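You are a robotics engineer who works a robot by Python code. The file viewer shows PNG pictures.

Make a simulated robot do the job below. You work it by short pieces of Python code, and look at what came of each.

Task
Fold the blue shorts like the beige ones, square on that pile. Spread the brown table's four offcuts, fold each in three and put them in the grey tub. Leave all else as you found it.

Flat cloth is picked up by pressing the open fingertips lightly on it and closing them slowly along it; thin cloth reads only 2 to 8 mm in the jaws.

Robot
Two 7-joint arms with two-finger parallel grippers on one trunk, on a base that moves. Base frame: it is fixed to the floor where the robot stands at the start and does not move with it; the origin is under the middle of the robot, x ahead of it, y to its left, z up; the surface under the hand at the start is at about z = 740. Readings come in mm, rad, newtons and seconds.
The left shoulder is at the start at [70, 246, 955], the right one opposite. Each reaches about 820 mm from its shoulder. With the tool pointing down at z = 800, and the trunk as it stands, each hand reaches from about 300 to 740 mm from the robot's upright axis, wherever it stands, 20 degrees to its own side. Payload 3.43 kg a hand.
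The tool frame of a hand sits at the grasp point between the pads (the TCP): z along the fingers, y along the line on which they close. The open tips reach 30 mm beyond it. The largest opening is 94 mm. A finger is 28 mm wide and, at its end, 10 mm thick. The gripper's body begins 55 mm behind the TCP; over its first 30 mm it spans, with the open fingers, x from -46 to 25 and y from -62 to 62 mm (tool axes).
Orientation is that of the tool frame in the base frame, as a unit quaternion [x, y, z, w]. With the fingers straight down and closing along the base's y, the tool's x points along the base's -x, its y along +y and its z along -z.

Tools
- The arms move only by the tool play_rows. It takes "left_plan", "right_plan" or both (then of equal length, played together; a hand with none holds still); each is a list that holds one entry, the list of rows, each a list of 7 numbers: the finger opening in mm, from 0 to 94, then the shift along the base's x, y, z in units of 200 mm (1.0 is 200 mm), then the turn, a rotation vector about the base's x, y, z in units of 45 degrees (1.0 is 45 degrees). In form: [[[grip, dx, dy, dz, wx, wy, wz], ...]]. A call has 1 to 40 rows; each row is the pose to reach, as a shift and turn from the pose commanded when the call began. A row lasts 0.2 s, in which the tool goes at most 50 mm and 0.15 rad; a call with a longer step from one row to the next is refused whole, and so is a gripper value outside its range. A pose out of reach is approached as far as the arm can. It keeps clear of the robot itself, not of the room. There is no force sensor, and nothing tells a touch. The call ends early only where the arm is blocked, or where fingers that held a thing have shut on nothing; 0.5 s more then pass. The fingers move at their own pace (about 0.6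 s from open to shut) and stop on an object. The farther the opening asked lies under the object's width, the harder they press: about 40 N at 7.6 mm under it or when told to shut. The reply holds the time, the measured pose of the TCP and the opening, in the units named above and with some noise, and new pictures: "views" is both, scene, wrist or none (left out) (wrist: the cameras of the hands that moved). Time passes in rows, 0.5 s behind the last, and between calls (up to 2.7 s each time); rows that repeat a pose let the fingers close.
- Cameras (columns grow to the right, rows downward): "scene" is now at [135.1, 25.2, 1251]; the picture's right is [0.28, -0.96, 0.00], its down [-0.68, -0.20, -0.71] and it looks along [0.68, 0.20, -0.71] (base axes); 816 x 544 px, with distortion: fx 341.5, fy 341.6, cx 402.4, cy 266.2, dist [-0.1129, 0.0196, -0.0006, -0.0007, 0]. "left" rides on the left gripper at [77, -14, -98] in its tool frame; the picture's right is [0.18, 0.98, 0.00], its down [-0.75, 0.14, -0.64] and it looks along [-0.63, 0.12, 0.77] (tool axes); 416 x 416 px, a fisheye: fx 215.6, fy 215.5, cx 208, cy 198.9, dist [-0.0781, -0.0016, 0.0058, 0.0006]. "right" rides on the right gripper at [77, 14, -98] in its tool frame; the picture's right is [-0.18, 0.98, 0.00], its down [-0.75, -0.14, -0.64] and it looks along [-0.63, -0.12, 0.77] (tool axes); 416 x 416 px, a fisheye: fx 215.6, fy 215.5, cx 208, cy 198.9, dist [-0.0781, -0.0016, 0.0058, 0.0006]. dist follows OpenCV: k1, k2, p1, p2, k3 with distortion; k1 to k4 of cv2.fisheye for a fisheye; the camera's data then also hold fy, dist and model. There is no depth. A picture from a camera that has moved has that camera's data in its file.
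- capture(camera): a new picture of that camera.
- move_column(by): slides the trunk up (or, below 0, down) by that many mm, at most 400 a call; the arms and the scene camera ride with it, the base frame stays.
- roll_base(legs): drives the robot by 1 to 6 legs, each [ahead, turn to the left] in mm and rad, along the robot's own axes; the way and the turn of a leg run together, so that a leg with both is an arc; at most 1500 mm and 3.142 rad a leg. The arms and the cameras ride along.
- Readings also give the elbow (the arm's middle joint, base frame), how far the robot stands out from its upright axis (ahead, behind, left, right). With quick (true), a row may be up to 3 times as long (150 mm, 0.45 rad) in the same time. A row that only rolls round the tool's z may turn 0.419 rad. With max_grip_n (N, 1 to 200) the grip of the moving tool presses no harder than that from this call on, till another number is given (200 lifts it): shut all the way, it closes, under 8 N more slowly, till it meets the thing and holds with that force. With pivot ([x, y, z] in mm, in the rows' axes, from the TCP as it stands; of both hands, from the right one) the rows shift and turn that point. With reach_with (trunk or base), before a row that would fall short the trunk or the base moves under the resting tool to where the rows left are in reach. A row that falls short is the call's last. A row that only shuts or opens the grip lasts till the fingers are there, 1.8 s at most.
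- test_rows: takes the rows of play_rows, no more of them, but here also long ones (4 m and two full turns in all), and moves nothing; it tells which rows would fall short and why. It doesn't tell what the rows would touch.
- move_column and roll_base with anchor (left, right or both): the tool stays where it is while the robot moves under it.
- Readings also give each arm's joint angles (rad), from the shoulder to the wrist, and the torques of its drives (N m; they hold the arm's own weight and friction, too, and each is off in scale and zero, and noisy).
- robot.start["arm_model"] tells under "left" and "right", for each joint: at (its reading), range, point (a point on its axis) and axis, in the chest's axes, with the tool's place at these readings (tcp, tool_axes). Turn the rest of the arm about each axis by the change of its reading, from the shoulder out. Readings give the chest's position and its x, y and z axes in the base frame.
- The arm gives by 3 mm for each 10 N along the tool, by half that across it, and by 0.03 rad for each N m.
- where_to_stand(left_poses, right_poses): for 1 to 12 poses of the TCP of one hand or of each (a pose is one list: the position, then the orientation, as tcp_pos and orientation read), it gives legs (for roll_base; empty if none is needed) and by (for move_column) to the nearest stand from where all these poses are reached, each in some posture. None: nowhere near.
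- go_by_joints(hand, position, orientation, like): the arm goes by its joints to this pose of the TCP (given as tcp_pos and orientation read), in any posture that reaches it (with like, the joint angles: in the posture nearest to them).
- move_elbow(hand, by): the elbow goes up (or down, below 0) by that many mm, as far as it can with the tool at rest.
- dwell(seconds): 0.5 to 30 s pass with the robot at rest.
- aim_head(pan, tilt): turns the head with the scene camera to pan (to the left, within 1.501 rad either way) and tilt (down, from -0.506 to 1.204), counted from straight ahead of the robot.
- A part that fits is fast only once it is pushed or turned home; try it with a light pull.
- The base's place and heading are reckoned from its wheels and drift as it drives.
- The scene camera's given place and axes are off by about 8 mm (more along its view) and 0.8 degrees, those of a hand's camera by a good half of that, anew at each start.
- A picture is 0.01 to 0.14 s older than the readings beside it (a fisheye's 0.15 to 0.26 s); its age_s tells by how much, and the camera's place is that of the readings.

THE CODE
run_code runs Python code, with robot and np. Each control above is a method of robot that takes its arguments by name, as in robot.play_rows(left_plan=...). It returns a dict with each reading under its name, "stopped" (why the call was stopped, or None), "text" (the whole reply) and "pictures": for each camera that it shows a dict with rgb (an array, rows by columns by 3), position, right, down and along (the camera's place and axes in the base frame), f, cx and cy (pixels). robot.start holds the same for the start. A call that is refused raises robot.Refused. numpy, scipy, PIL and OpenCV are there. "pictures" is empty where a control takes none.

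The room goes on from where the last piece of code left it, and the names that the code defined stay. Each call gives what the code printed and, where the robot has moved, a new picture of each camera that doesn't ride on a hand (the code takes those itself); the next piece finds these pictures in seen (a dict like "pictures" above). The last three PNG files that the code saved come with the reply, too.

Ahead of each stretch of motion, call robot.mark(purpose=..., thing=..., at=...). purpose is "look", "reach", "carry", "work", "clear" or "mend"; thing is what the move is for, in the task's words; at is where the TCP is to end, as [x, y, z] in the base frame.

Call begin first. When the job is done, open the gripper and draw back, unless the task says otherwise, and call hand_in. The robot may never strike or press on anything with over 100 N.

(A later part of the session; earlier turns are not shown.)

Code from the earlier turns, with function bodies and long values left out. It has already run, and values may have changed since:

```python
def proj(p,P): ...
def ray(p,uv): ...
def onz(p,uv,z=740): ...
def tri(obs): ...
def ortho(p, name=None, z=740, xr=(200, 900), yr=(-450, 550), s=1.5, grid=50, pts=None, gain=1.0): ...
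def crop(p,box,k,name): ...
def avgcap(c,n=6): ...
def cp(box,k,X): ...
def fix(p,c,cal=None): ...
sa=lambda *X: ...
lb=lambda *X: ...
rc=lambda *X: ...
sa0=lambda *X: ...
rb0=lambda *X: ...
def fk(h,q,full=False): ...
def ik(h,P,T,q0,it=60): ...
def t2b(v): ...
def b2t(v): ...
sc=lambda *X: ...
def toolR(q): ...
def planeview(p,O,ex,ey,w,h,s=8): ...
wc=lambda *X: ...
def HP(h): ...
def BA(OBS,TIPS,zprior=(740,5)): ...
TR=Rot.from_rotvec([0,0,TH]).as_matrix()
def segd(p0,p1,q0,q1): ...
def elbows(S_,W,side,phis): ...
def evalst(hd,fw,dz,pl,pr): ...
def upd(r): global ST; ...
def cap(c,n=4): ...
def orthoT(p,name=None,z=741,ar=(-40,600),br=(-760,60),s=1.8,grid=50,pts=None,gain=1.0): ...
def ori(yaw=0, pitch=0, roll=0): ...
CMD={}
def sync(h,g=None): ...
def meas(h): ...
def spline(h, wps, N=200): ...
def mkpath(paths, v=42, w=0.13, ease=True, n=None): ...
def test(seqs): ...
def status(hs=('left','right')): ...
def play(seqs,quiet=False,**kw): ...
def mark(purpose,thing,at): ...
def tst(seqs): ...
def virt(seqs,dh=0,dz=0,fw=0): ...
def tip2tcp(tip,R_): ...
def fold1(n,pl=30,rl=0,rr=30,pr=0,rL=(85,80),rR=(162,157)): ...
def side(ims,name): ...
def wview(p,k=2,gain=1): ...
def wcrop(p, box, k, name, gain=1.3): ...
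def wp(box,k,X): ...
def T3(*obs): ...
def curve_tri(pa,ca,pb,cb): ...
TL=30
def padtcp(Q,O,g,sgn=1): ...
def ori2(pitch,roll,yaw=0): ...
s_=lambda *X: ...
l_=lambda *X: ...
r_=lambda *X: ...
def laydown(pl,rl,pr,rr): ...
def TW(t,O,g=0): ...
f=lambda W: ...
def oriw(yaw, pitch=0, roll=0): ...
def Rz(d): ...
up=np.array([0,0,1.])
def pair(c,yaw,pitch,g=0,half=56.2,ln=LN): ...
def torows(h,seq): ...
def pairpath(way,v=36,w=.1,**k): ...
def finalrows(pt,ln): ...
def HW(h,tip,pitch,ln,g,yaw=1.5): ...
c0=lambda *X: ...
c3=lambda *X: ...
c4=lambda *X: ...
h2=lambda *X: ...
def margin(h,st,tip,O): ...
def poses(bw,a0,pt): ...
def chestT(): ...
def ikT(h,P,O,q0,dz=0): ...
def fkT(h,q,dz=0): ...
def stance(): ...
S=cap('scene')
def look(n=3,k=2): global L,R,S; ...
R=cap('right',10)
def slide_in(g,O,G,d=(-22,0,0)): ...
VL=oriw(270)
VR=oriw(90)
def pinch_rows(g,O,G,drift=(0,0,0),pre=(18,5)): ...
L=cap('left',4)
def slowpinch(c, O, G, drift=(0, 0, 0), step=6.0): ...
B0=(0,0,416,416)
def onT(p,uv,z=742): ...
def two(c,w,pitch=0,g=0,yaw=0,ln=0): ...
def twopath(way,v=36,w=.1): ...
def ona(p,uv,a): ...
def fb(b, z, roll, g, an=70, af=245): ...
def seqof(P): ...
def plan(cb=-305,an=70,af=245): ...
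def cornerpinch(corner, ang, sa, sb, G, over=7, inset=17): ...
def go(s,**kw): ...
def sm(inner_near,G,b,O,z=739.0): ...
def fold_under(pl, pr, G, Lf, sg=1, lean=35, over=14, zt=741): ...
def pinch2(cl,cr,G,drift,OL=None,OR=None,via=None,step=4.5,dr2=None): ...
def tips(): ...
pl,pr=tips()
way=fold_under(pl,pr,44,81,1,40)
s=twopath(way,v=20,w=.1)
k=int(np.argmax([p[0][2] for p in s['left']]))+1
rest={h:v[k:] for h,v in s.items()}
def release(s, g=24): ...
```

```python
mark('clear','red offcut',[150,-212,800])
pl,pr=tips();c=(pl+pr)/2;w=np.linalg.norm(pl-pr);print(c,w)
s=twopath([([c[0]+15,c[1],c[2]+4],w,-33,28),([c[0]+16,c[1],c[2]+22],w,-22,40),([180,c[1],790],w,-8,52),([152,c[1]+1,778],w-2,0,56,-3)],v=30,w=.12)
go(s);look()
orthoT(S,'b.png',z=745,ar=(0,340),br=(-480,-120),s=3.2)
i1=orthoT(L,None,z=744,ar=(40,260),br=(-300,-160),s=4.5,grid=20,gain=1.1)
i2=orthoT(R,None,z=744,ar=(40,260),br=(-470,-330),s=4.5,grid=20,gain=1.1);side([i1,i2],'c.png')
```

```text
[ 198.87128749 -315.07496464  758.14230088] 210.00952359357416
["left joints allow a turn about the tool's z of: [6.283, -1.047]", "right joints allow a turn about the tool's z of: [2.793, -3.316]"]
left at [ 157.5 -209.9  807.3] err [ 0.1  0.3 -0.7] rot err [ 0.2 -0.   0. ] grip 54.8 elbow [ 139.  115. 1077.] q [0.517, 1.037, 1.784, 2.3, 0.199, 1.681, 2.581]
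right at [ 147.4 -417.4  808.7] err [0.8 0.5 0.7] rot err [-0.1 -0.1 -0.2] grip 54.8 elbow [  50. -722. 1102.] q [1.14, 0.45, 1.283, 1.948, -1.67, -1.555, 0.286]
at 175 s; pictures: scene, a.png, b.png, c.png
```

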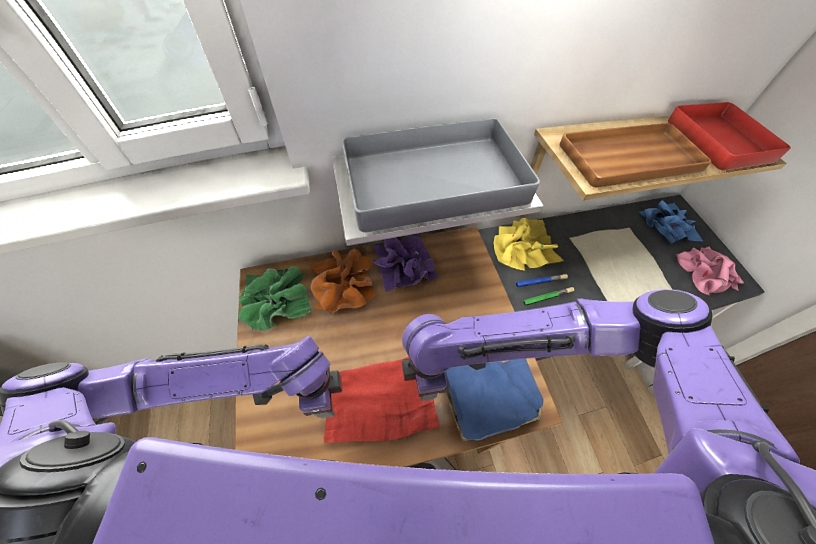

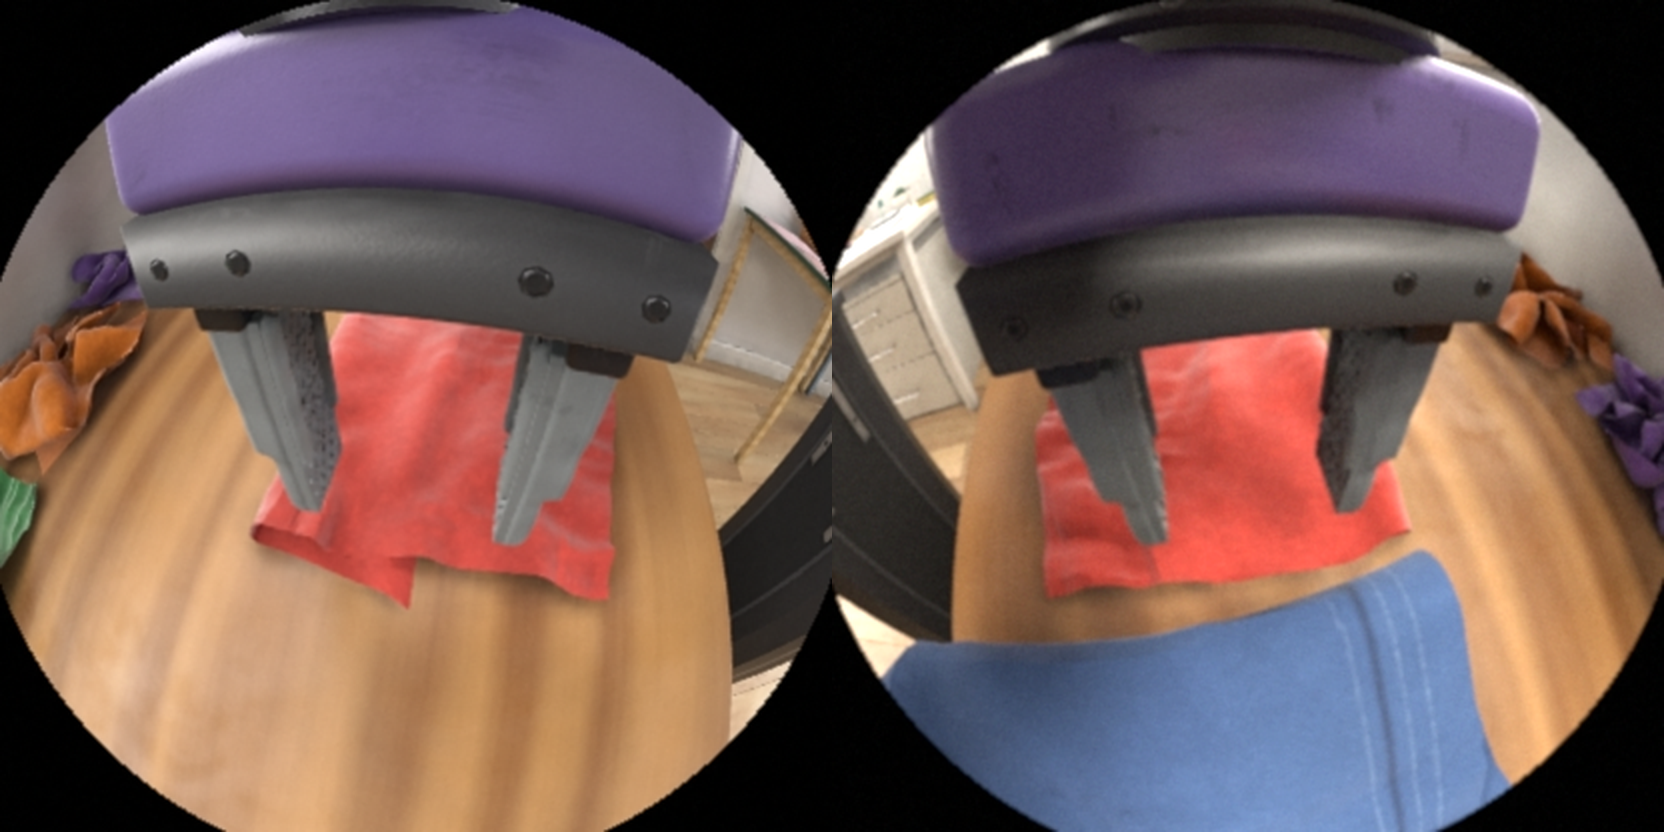

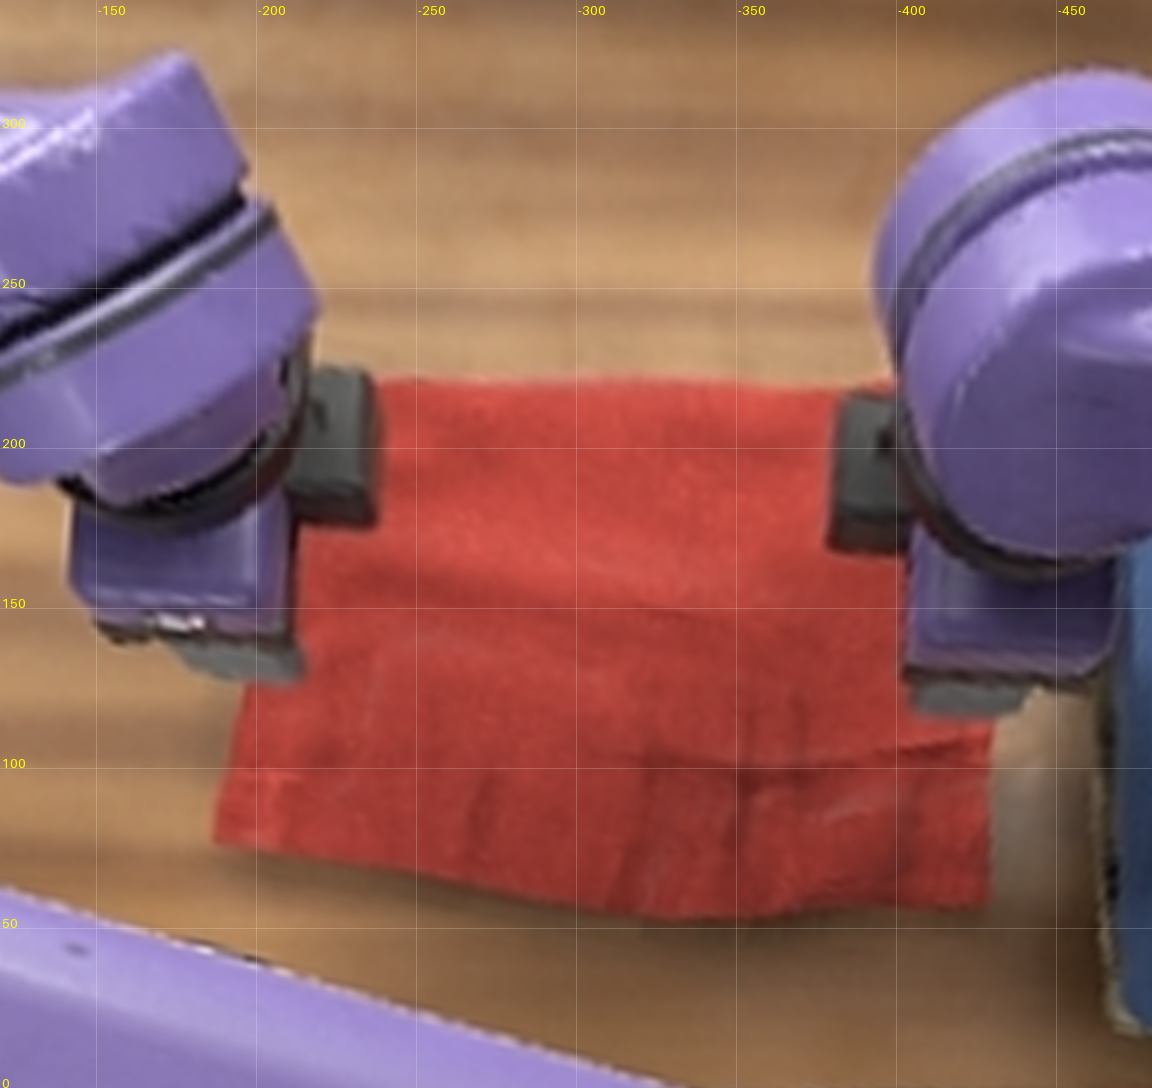

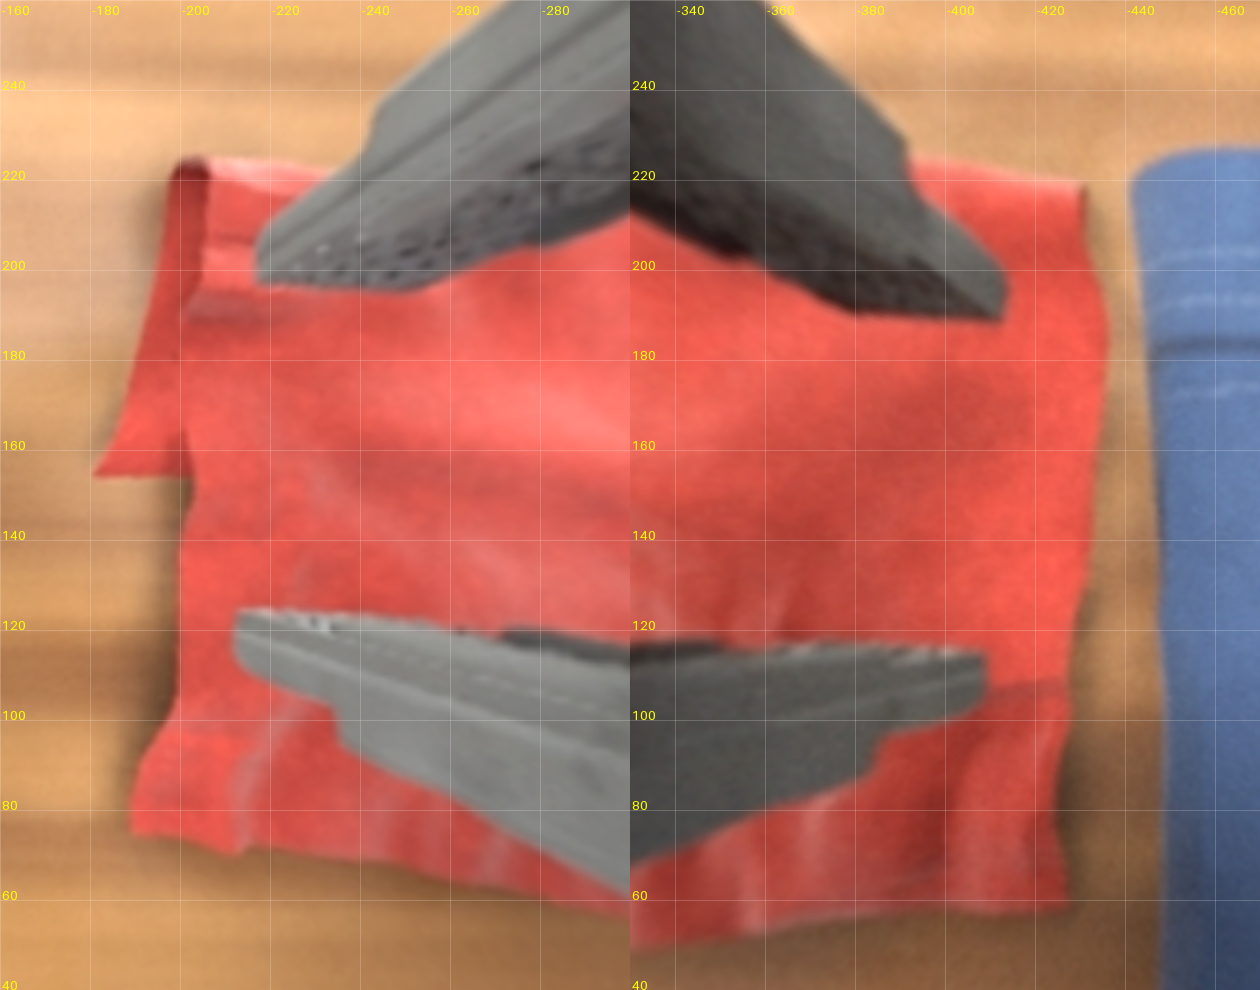

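```python
mark('reach','red offcut',[130,-213,769])
yw=-3.5;OL=Rz(yw)@oriw(270,.8);OR=Rz(yw)@oriw(90,.8);u=Rz(yw)@[1,0,0]
go(pinch2([153,-213,739.2],[140,-414,739.2],56,-24*u,OL,OR))
pl,pr=tips();c=(pl+pr)/2;w=np.linalg.norm(pl-pr)
mark('work','red offcut',[128,-213,840])
go(twopath([([c[0]+2,c[1],775],w,-2,0,yw),([c[0],c[1],811],w,-8,0,0)],v=24));look()
orthoT(S,'b.png',z=745,ar=(0,340),br=(-480,-120),s=3.2)
```

```text
["left joints allow a turn about the tool's z of: [6.283, -1.047]", "right joints allow a turn about the tool's z of: [2.793, -3.491]"]
left at [ 128.9 -212.5  771.2] err [ 0.2 -1.   1.9] rot err [ 0.  -0.1 -0.4] grip 2.2 elbow [ 129.  109. 1060.] q [0.445, 0.986, 1.707, 2.25, 0.08, 1.607, 2.658]
right at [ 116.6 -412.   771.7] err [1.  0.5 2.4] rot err [ 0.1 -0.2  0. ] grip 2.2 elbow [  38. -718. 1079.] q [1.047, 0.447, 1.225, 1.944, -1.833, -1.501, 0.333]
["left joints allow a turn about the tool's z of: [6.283, -1.047]", "right joints allow a turn about the tool's z of: [2.793, -3.142]"]
left at [ 126.  -211.2  841. ] err [-0.7  0.1  0.3] rot err [ 0.2  0.3 -0.3] grip 2.2 elbow [ 142.  118. 1086.] q [0.548, 1.059, 1.813, 2.388, 0.356, 1.768, 2.599]
right at [ 127.2 -412.8  841.7] err [ 0.5 -0.1  1. ] rot err [0.2 0.3 0. ] grip 2.2 elbow [  57. -723. 1117.] q [1.196, 0.449, 1.319, 1.986, -1.421, -1.651, 0.244]
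at 180 s; pictures: scene, a.png, b.png
```

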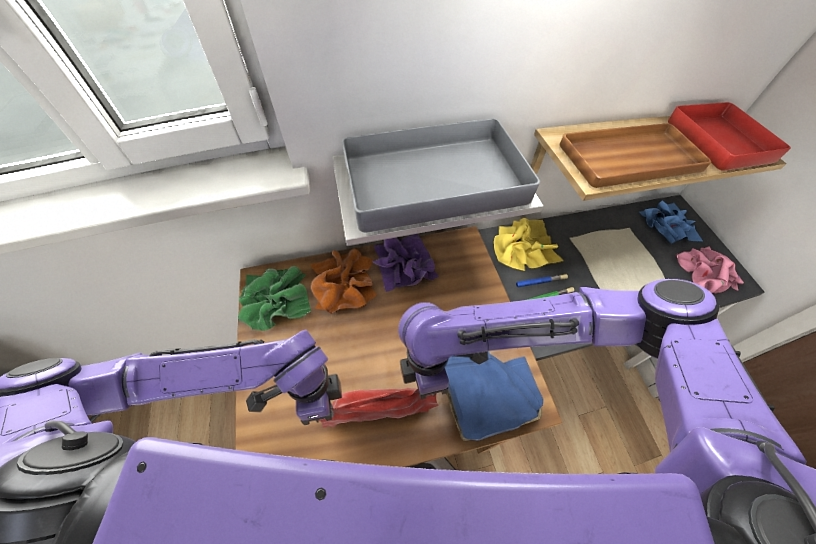

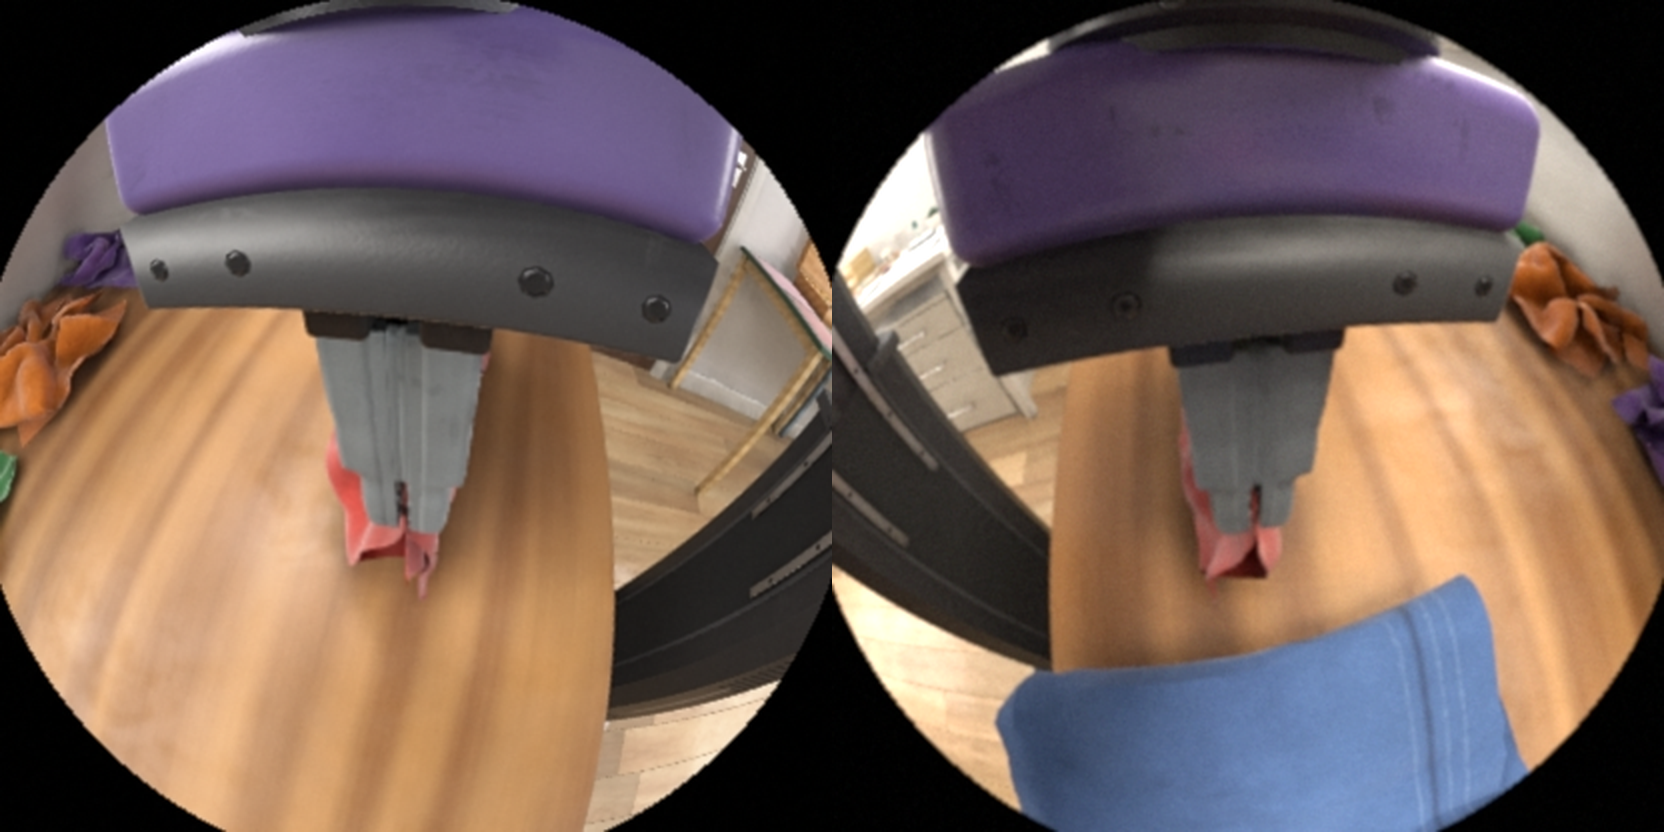

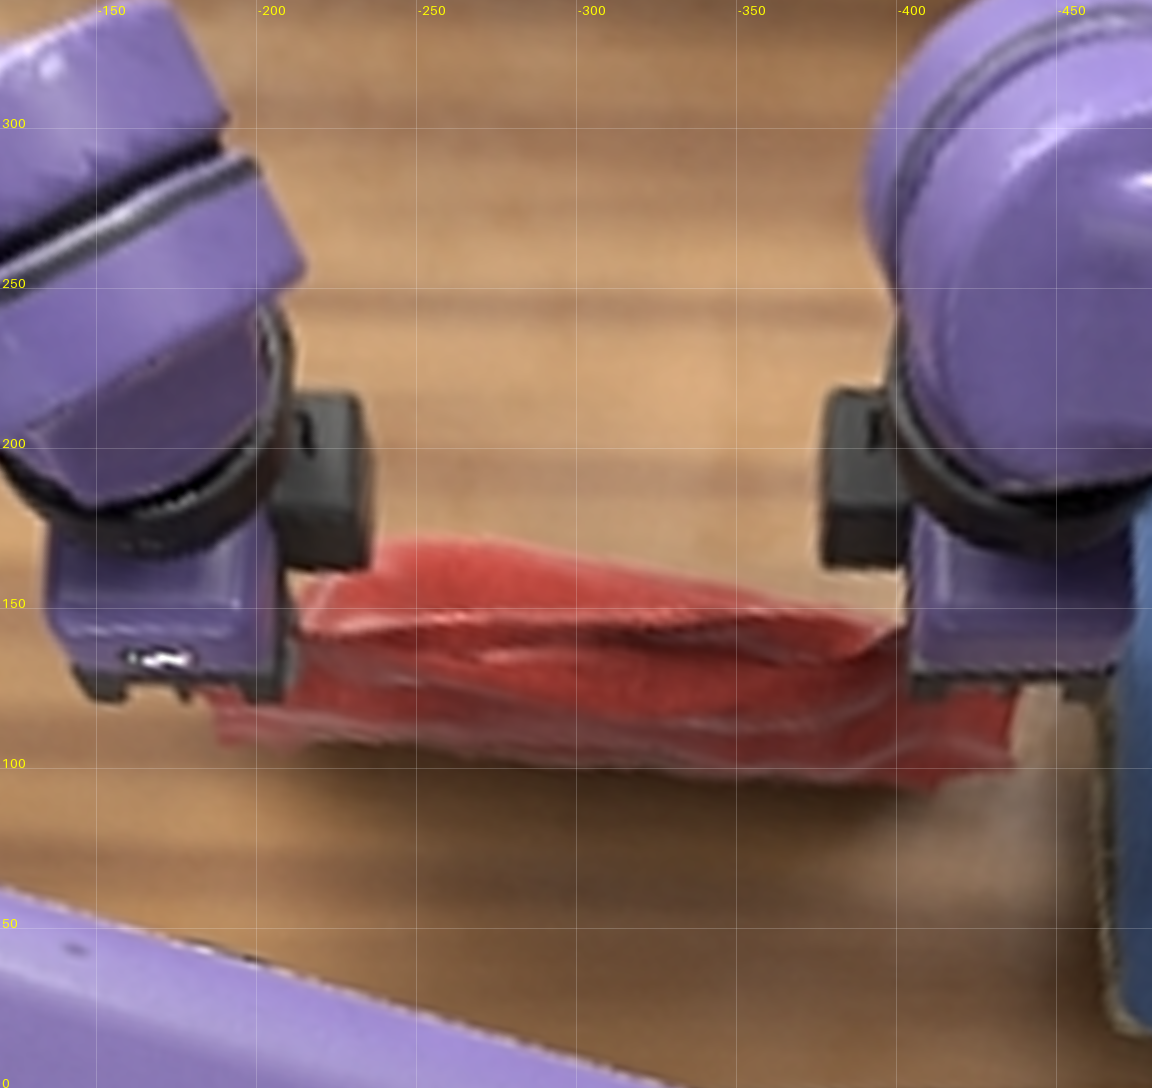

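```python
look(8)
side([wcrop(L,(150,220,240,310),10,None,1.3),wcrop(R,(165,220,255,310),10,None,1.2)],'a.png')
crop(S,(310,370,450,440),11,'b.png')
```

```text
at 180 s; pictures: a.png, b.png
```

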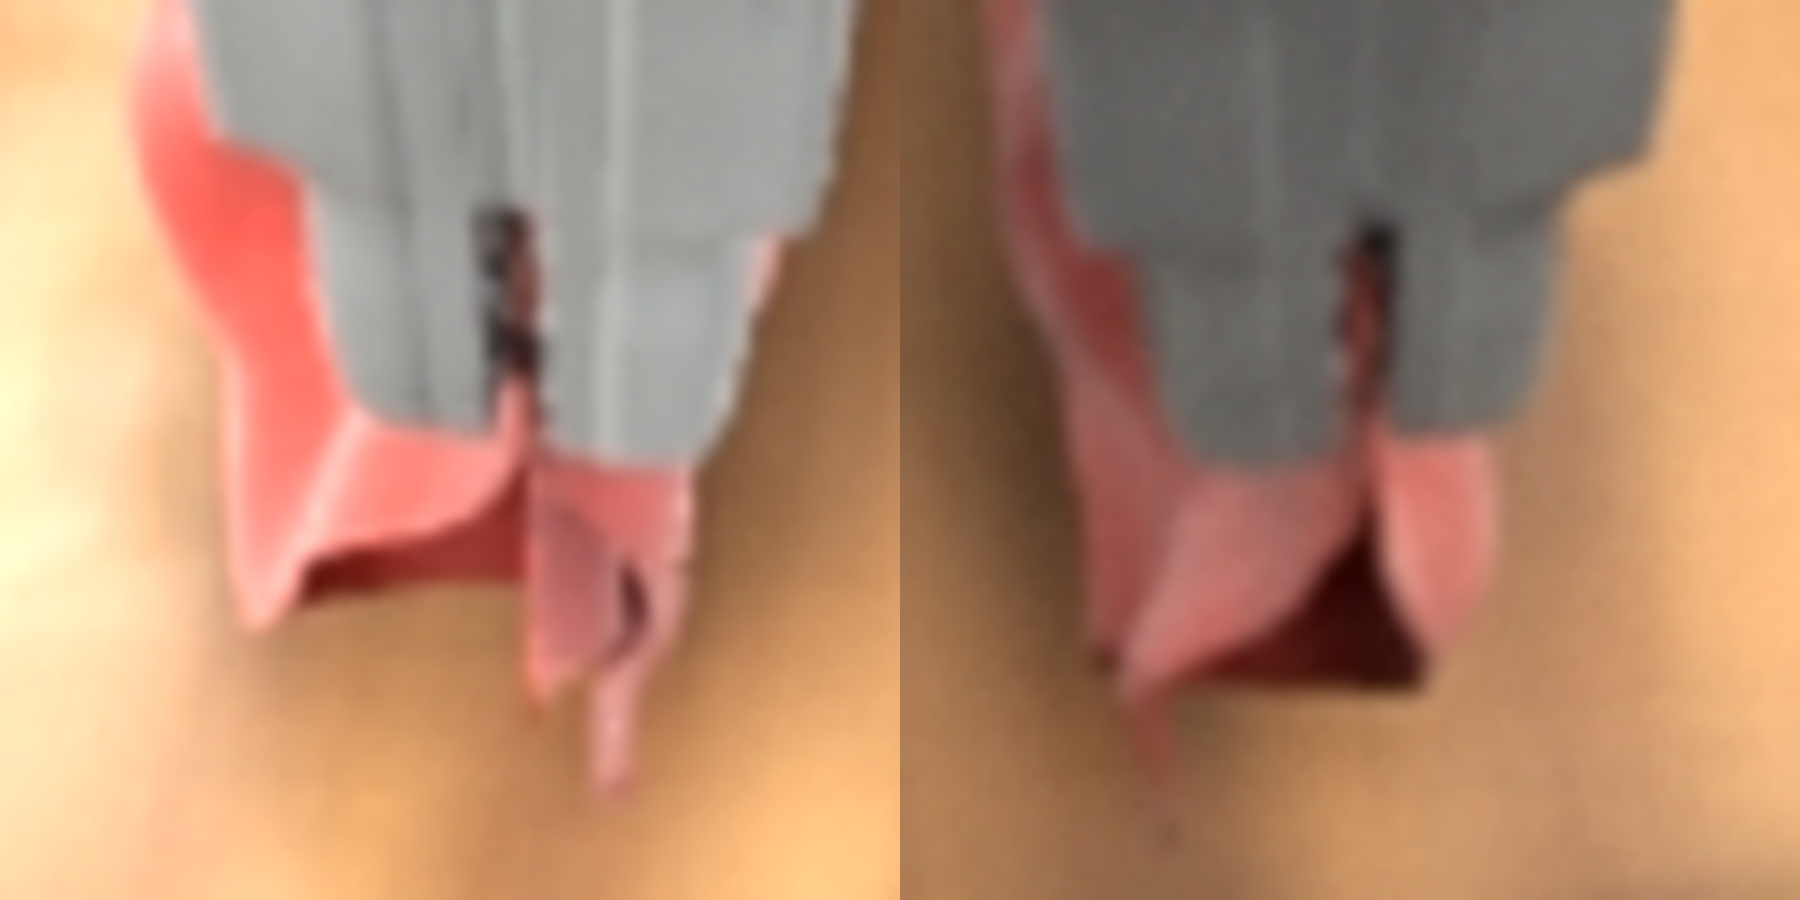

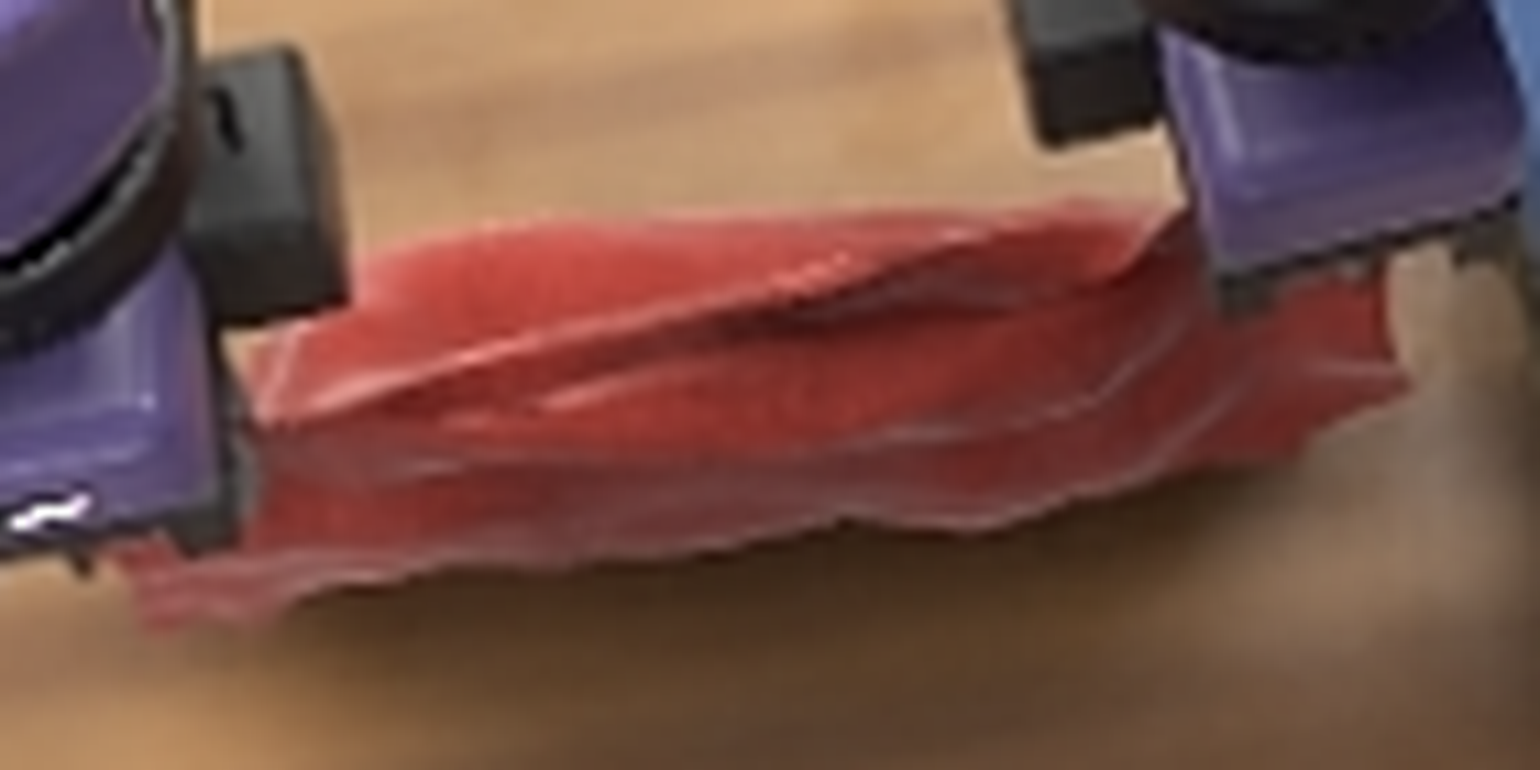

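```python
def onb(p,uv,b):
    d=TR.T@ray(p,uv)[0];c=b2t(p['position']);return (c+d*(b-c[1])/d[1]).round(1)
bl=(150,220,240,310);br_=(165,220,255,310)
for X in [(515,440),(470,510),(310,570),(260,630),(300,605),(520,580),(540,712),(625,580),(612,795)]:
    print('L',X,[onb(L,wp(bl,10,X),b)[[0,2]] for b in (-185,-195,-205)])
for X in [(1370,480),(1380,560),(1428,660),(1420,688),(1180,685),(1125,690),(1290,610),(1165,840),(1090,660)]:
    print('R',X,[onb(R,wp(br_,10,(X[0]-900,X[1])),b)[[0,2]] for b in (-420,-428,-436)])
bx=(310,370,450,440)
print(T3((S,cp(bx,11,(150,630))),(L,wp(bl,10,(612,795)))),T3((S,cp(bx,11,(1408,383))),(R,wp(br_,10,(225,690)))),T3((S,cp(bx,11,(1408,383))),(R,wp(br_,10,(265,840)))),T3((S,cp(bx,11,(250,360))),(L,wp(bl,10,(260,630)))))
```

```text
L (515, 440) [array([122.5, 840. ]), array([122.1, 819.9]), array([121.7, 799.8])]
L (470, 510) [array([123.9, 830.7]), array([123.7, 808.6]), array([123.6, 786.5])]
L (310, 570) [array([132. , 816.9]), array([133.7, 791.8]), array([135.3, 766.8])]
L (260, 630) [array([134.9, 804.5]), array([137.2, 776.8]), array([139.4, 749.1])]
L (300, 605) [array([132.5, 810.8]), array([134.2, 784.4]), array([135.9, 758. ])]
L (520, 580) [array([120.2, 822.8]), array([119.3, 799. ]), array([118.4, 775.2])]
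L (540, 712) [array([116.4, 801.3]), array([114.6, 773. ]), array([112.9, 744.6])]
L (625, 580) [array([114.8, 826. ]), array([112.7, 802.9]), array([110.6, 779.8])]
L (612, 795) [array([109.2, 786.5]), array([105.9, 754.9]), array([102.7, 723.4])]
R (1370, 480) [array([122.4, 800. ]), array([122.9, 816.8]), array([123.3, 833.5])]
R (1380, 560) [array([121.4, 785.2]), array([122. , 803.7]), array([122.6, 822.2])]
R (1428, 660) [array([122.9, 760.4]), array([123.3, 781.9]), array([123.7, 803.4])]
R (1420, 688) [array([121.5, 753.5]), array([122.1, 775.8]), array([122.6, 798.1])]
R (1180, 685) [array([101.7, 767.3]), array([104.7, 787.9]), array([107.6, 808.6])]
R (1125, 690) [array([ 97.2, 768.6]), array([100.6, 789.1]), array([104.1, 809.6])]
R (1290, 610) [array([113.3, 779.1]), array([114.8, 798.3]), array([116.4, 817.6])]
R (1165, 840) [array([ 90.8, 721.7]), array([ 95. , 747.8]), array([ 99.3, 773.9])]
R (1090, 660) [array([ 96.1, 777. ]), array([ 99.7, 796.5]), array([103.3, 816. ])]
(array([ 105.9, -192.6,  761.2]), [0.8, 0.8]) (array([  96.9, -429.1,  786. ]), [3.9, 3.9]) (array([  97.6, -433.7,  765.6]), [0.4, 0.4]) (array([ 148.2, -211.4,  740. ]), [8.4, 8.4])
at 180 s; pictures: none, as the robot has not moved
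```

```python
pl,pr=tips();c=(pl+pr)/2;w=np.linalg.norm(pl-pr)
mark('work','red offcut',[225,-212,778])
s=twopath([([c[0]+10,c[1],793],w,-14),([c[0]+36,c[1],771],w,-24),([c[0]+62,c[1],757],w,-33),([c[0]+84,c[1],752],w,-38)],v=18,w=.1)
go(release(s,24));look()
orthoT(S,'b.png',z=747,ar=(0,340),br=(-480,-120),s=3.2)
```

```text
["left joints allow a turn about the tool's z of: [5.061, -1.571]", "right joints allow a turn about the tool's z of: [3.665, -2.967]"]
left at [ 218.4 -211.   779.8] err [-0.3  0.4 -0.8] rot err [ 0.1  0.2 -0.1] grip 23.7 elbow [ 177.   55. 1057.] q [0.674, 0.801, 1.868, 1.607, 0.911, 1.908, 1.963]
right at [ 218.2 -412.6  780.9] err [-0.5  0.1  0.3] rot err [-0.   0.1 -0.1] grip 24.4 elbow [  96. -592. 1083.] q [1.075, -0.026, 1.365, 0.881, -0.766, -2.012, -0.248]
at 182 s; pictures: scene, a.png, b.png
```

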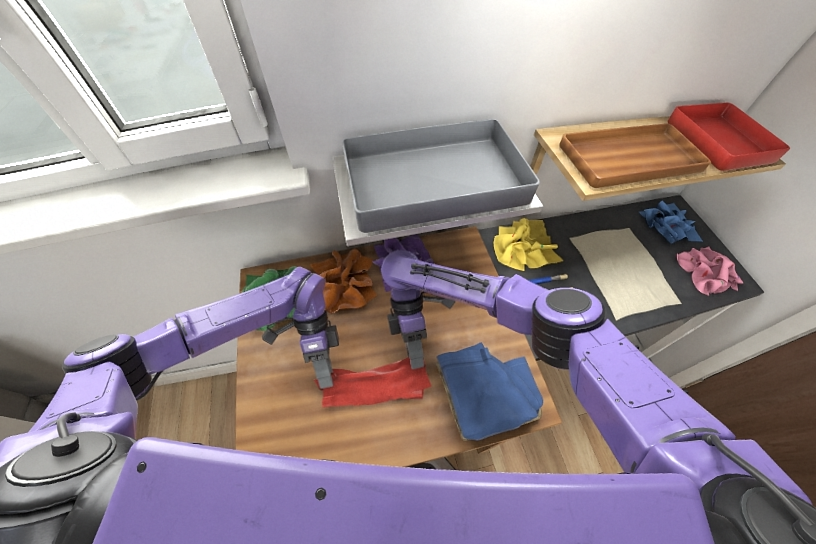

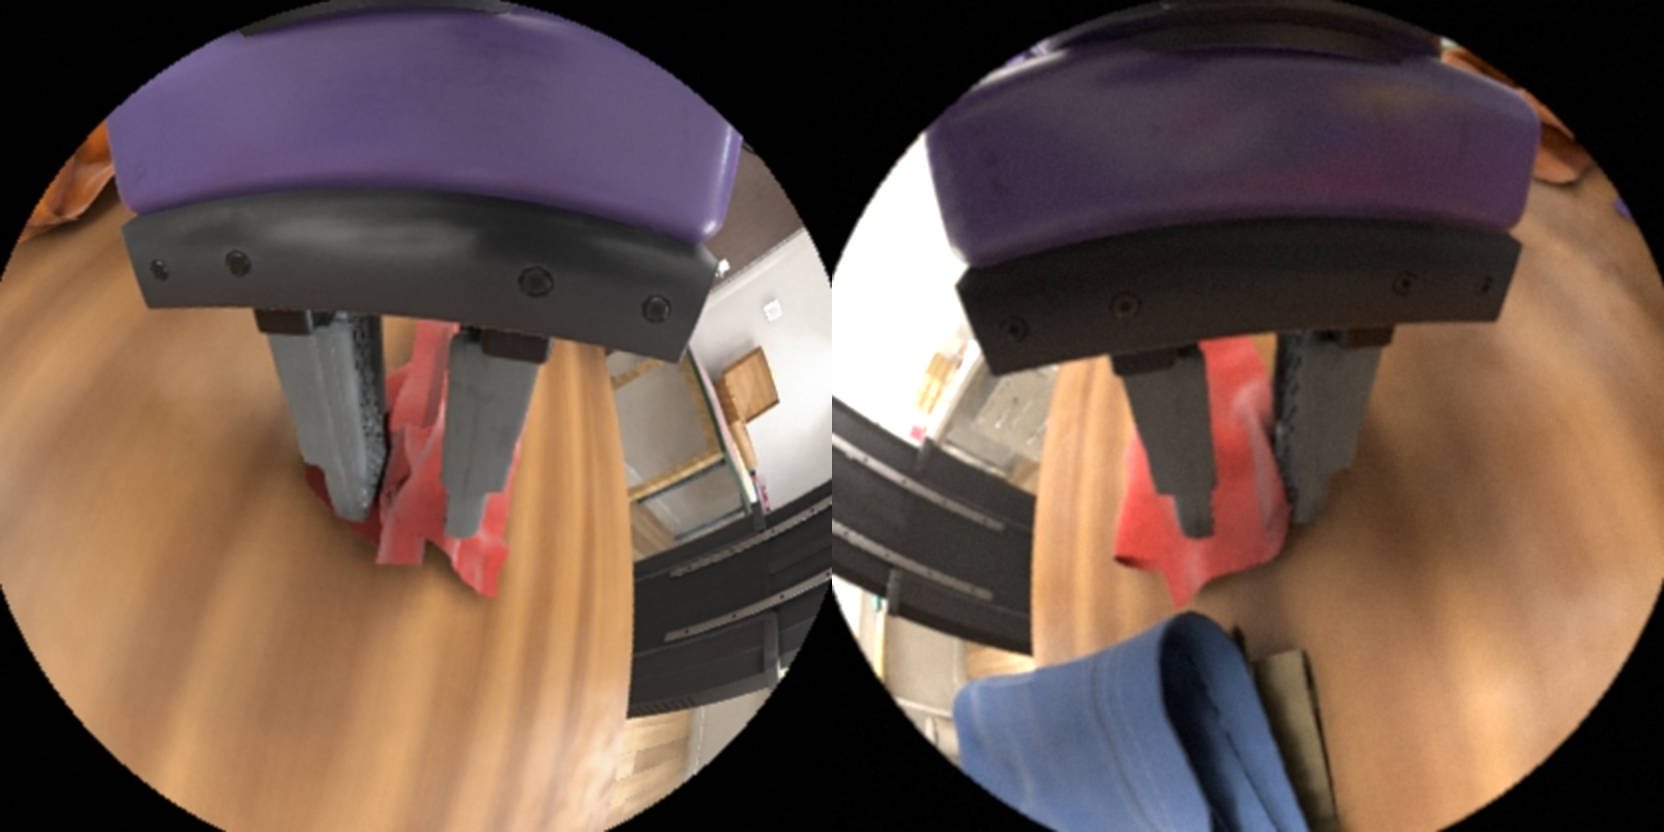

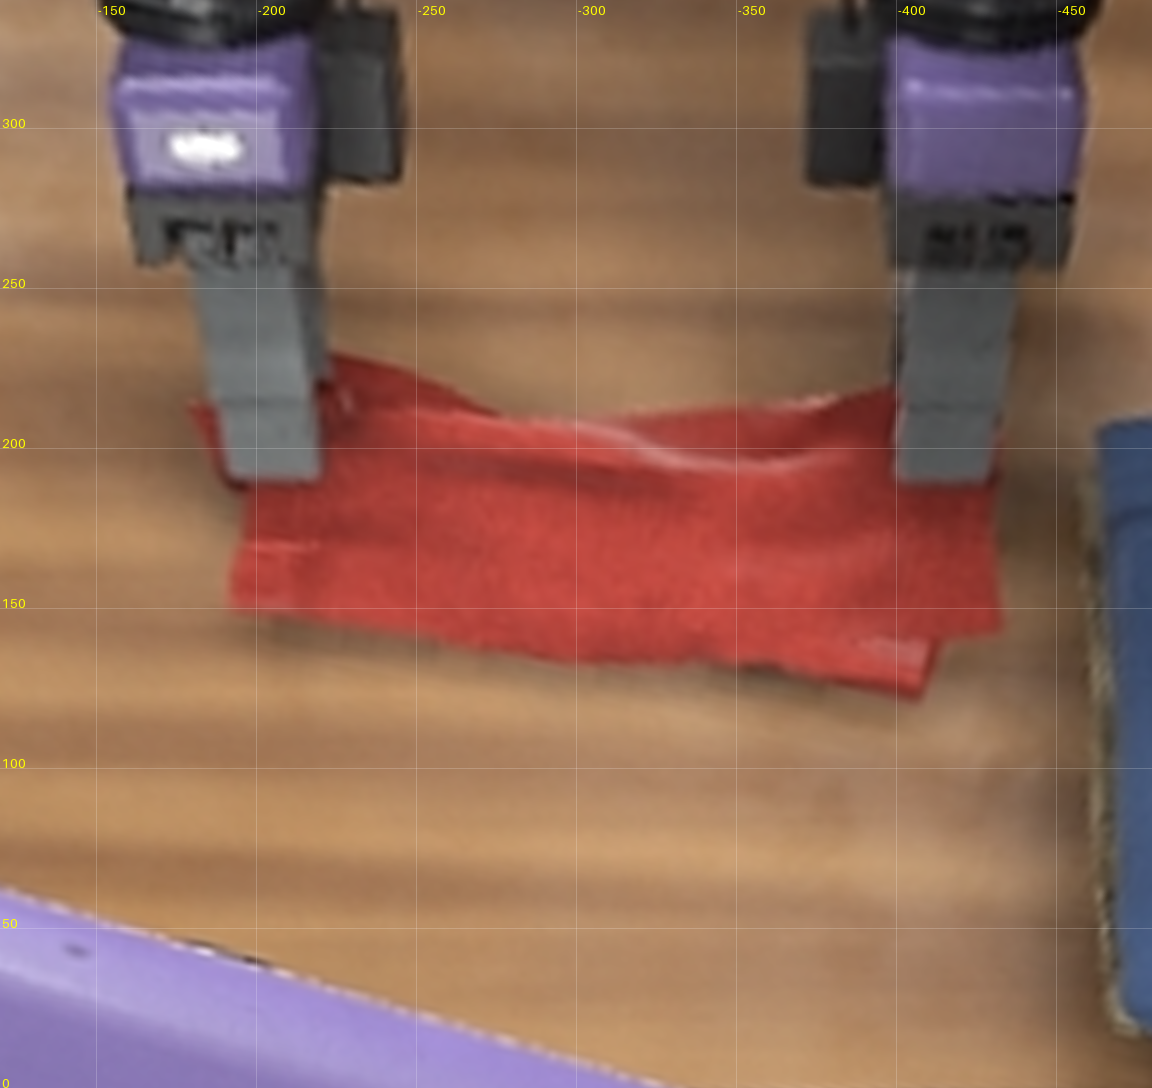

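```python
mark('clear','red offcut',[178,-205,815])
pl,pr=tips();c=(pl+pr)/2;w=np.linalg.norm(pl-pr)
s=twopath([([c[0]+13,c[1],c[2]+9],w,-32,30),([c[0]+12,c[1],c[2]+28],w,-20,44),([180,c[1]+4,792],w+10,0,60)],v=30,w=.12)
go(s);look(6)
orthoT(S,'b.png',z=747,ar=(60,300),br=(-480,-140),s=4)
side([wcrop(L,(110,150,290,320),5,None,1.2),wcrop(R,(130,150,310,320),5,None,1.2)],'c.png')
```

```text
["left joints allow a turn about the tool's z of: [6.283, -0.873]", "right joints allow a turn about the tool's z of: [2.793, -3.142]"]
left at [ 180.2 -202.2  821.3] err [ 0.2  0.1 -0.7] rot err [0.4 0.1 0.1] grip 60.7 elbow [ 143.  121. 1090.] q [0.569, 1.075, 1.813, 2.297, 0.284, 1.681, 2.587]
right at [ 180.1 -413.8  822.4] err [ 0.1 -0.1  0.4] rot err [ 0.2 -0.1 -0.1] grip 60.3 elbow [  65. -713. 1116.] q [1.201, 0.403, 1.302, 1.868, -1.585, -1.539, 0.171]
at 185 s; pictures: scene, a.png, b.png, c.png
```

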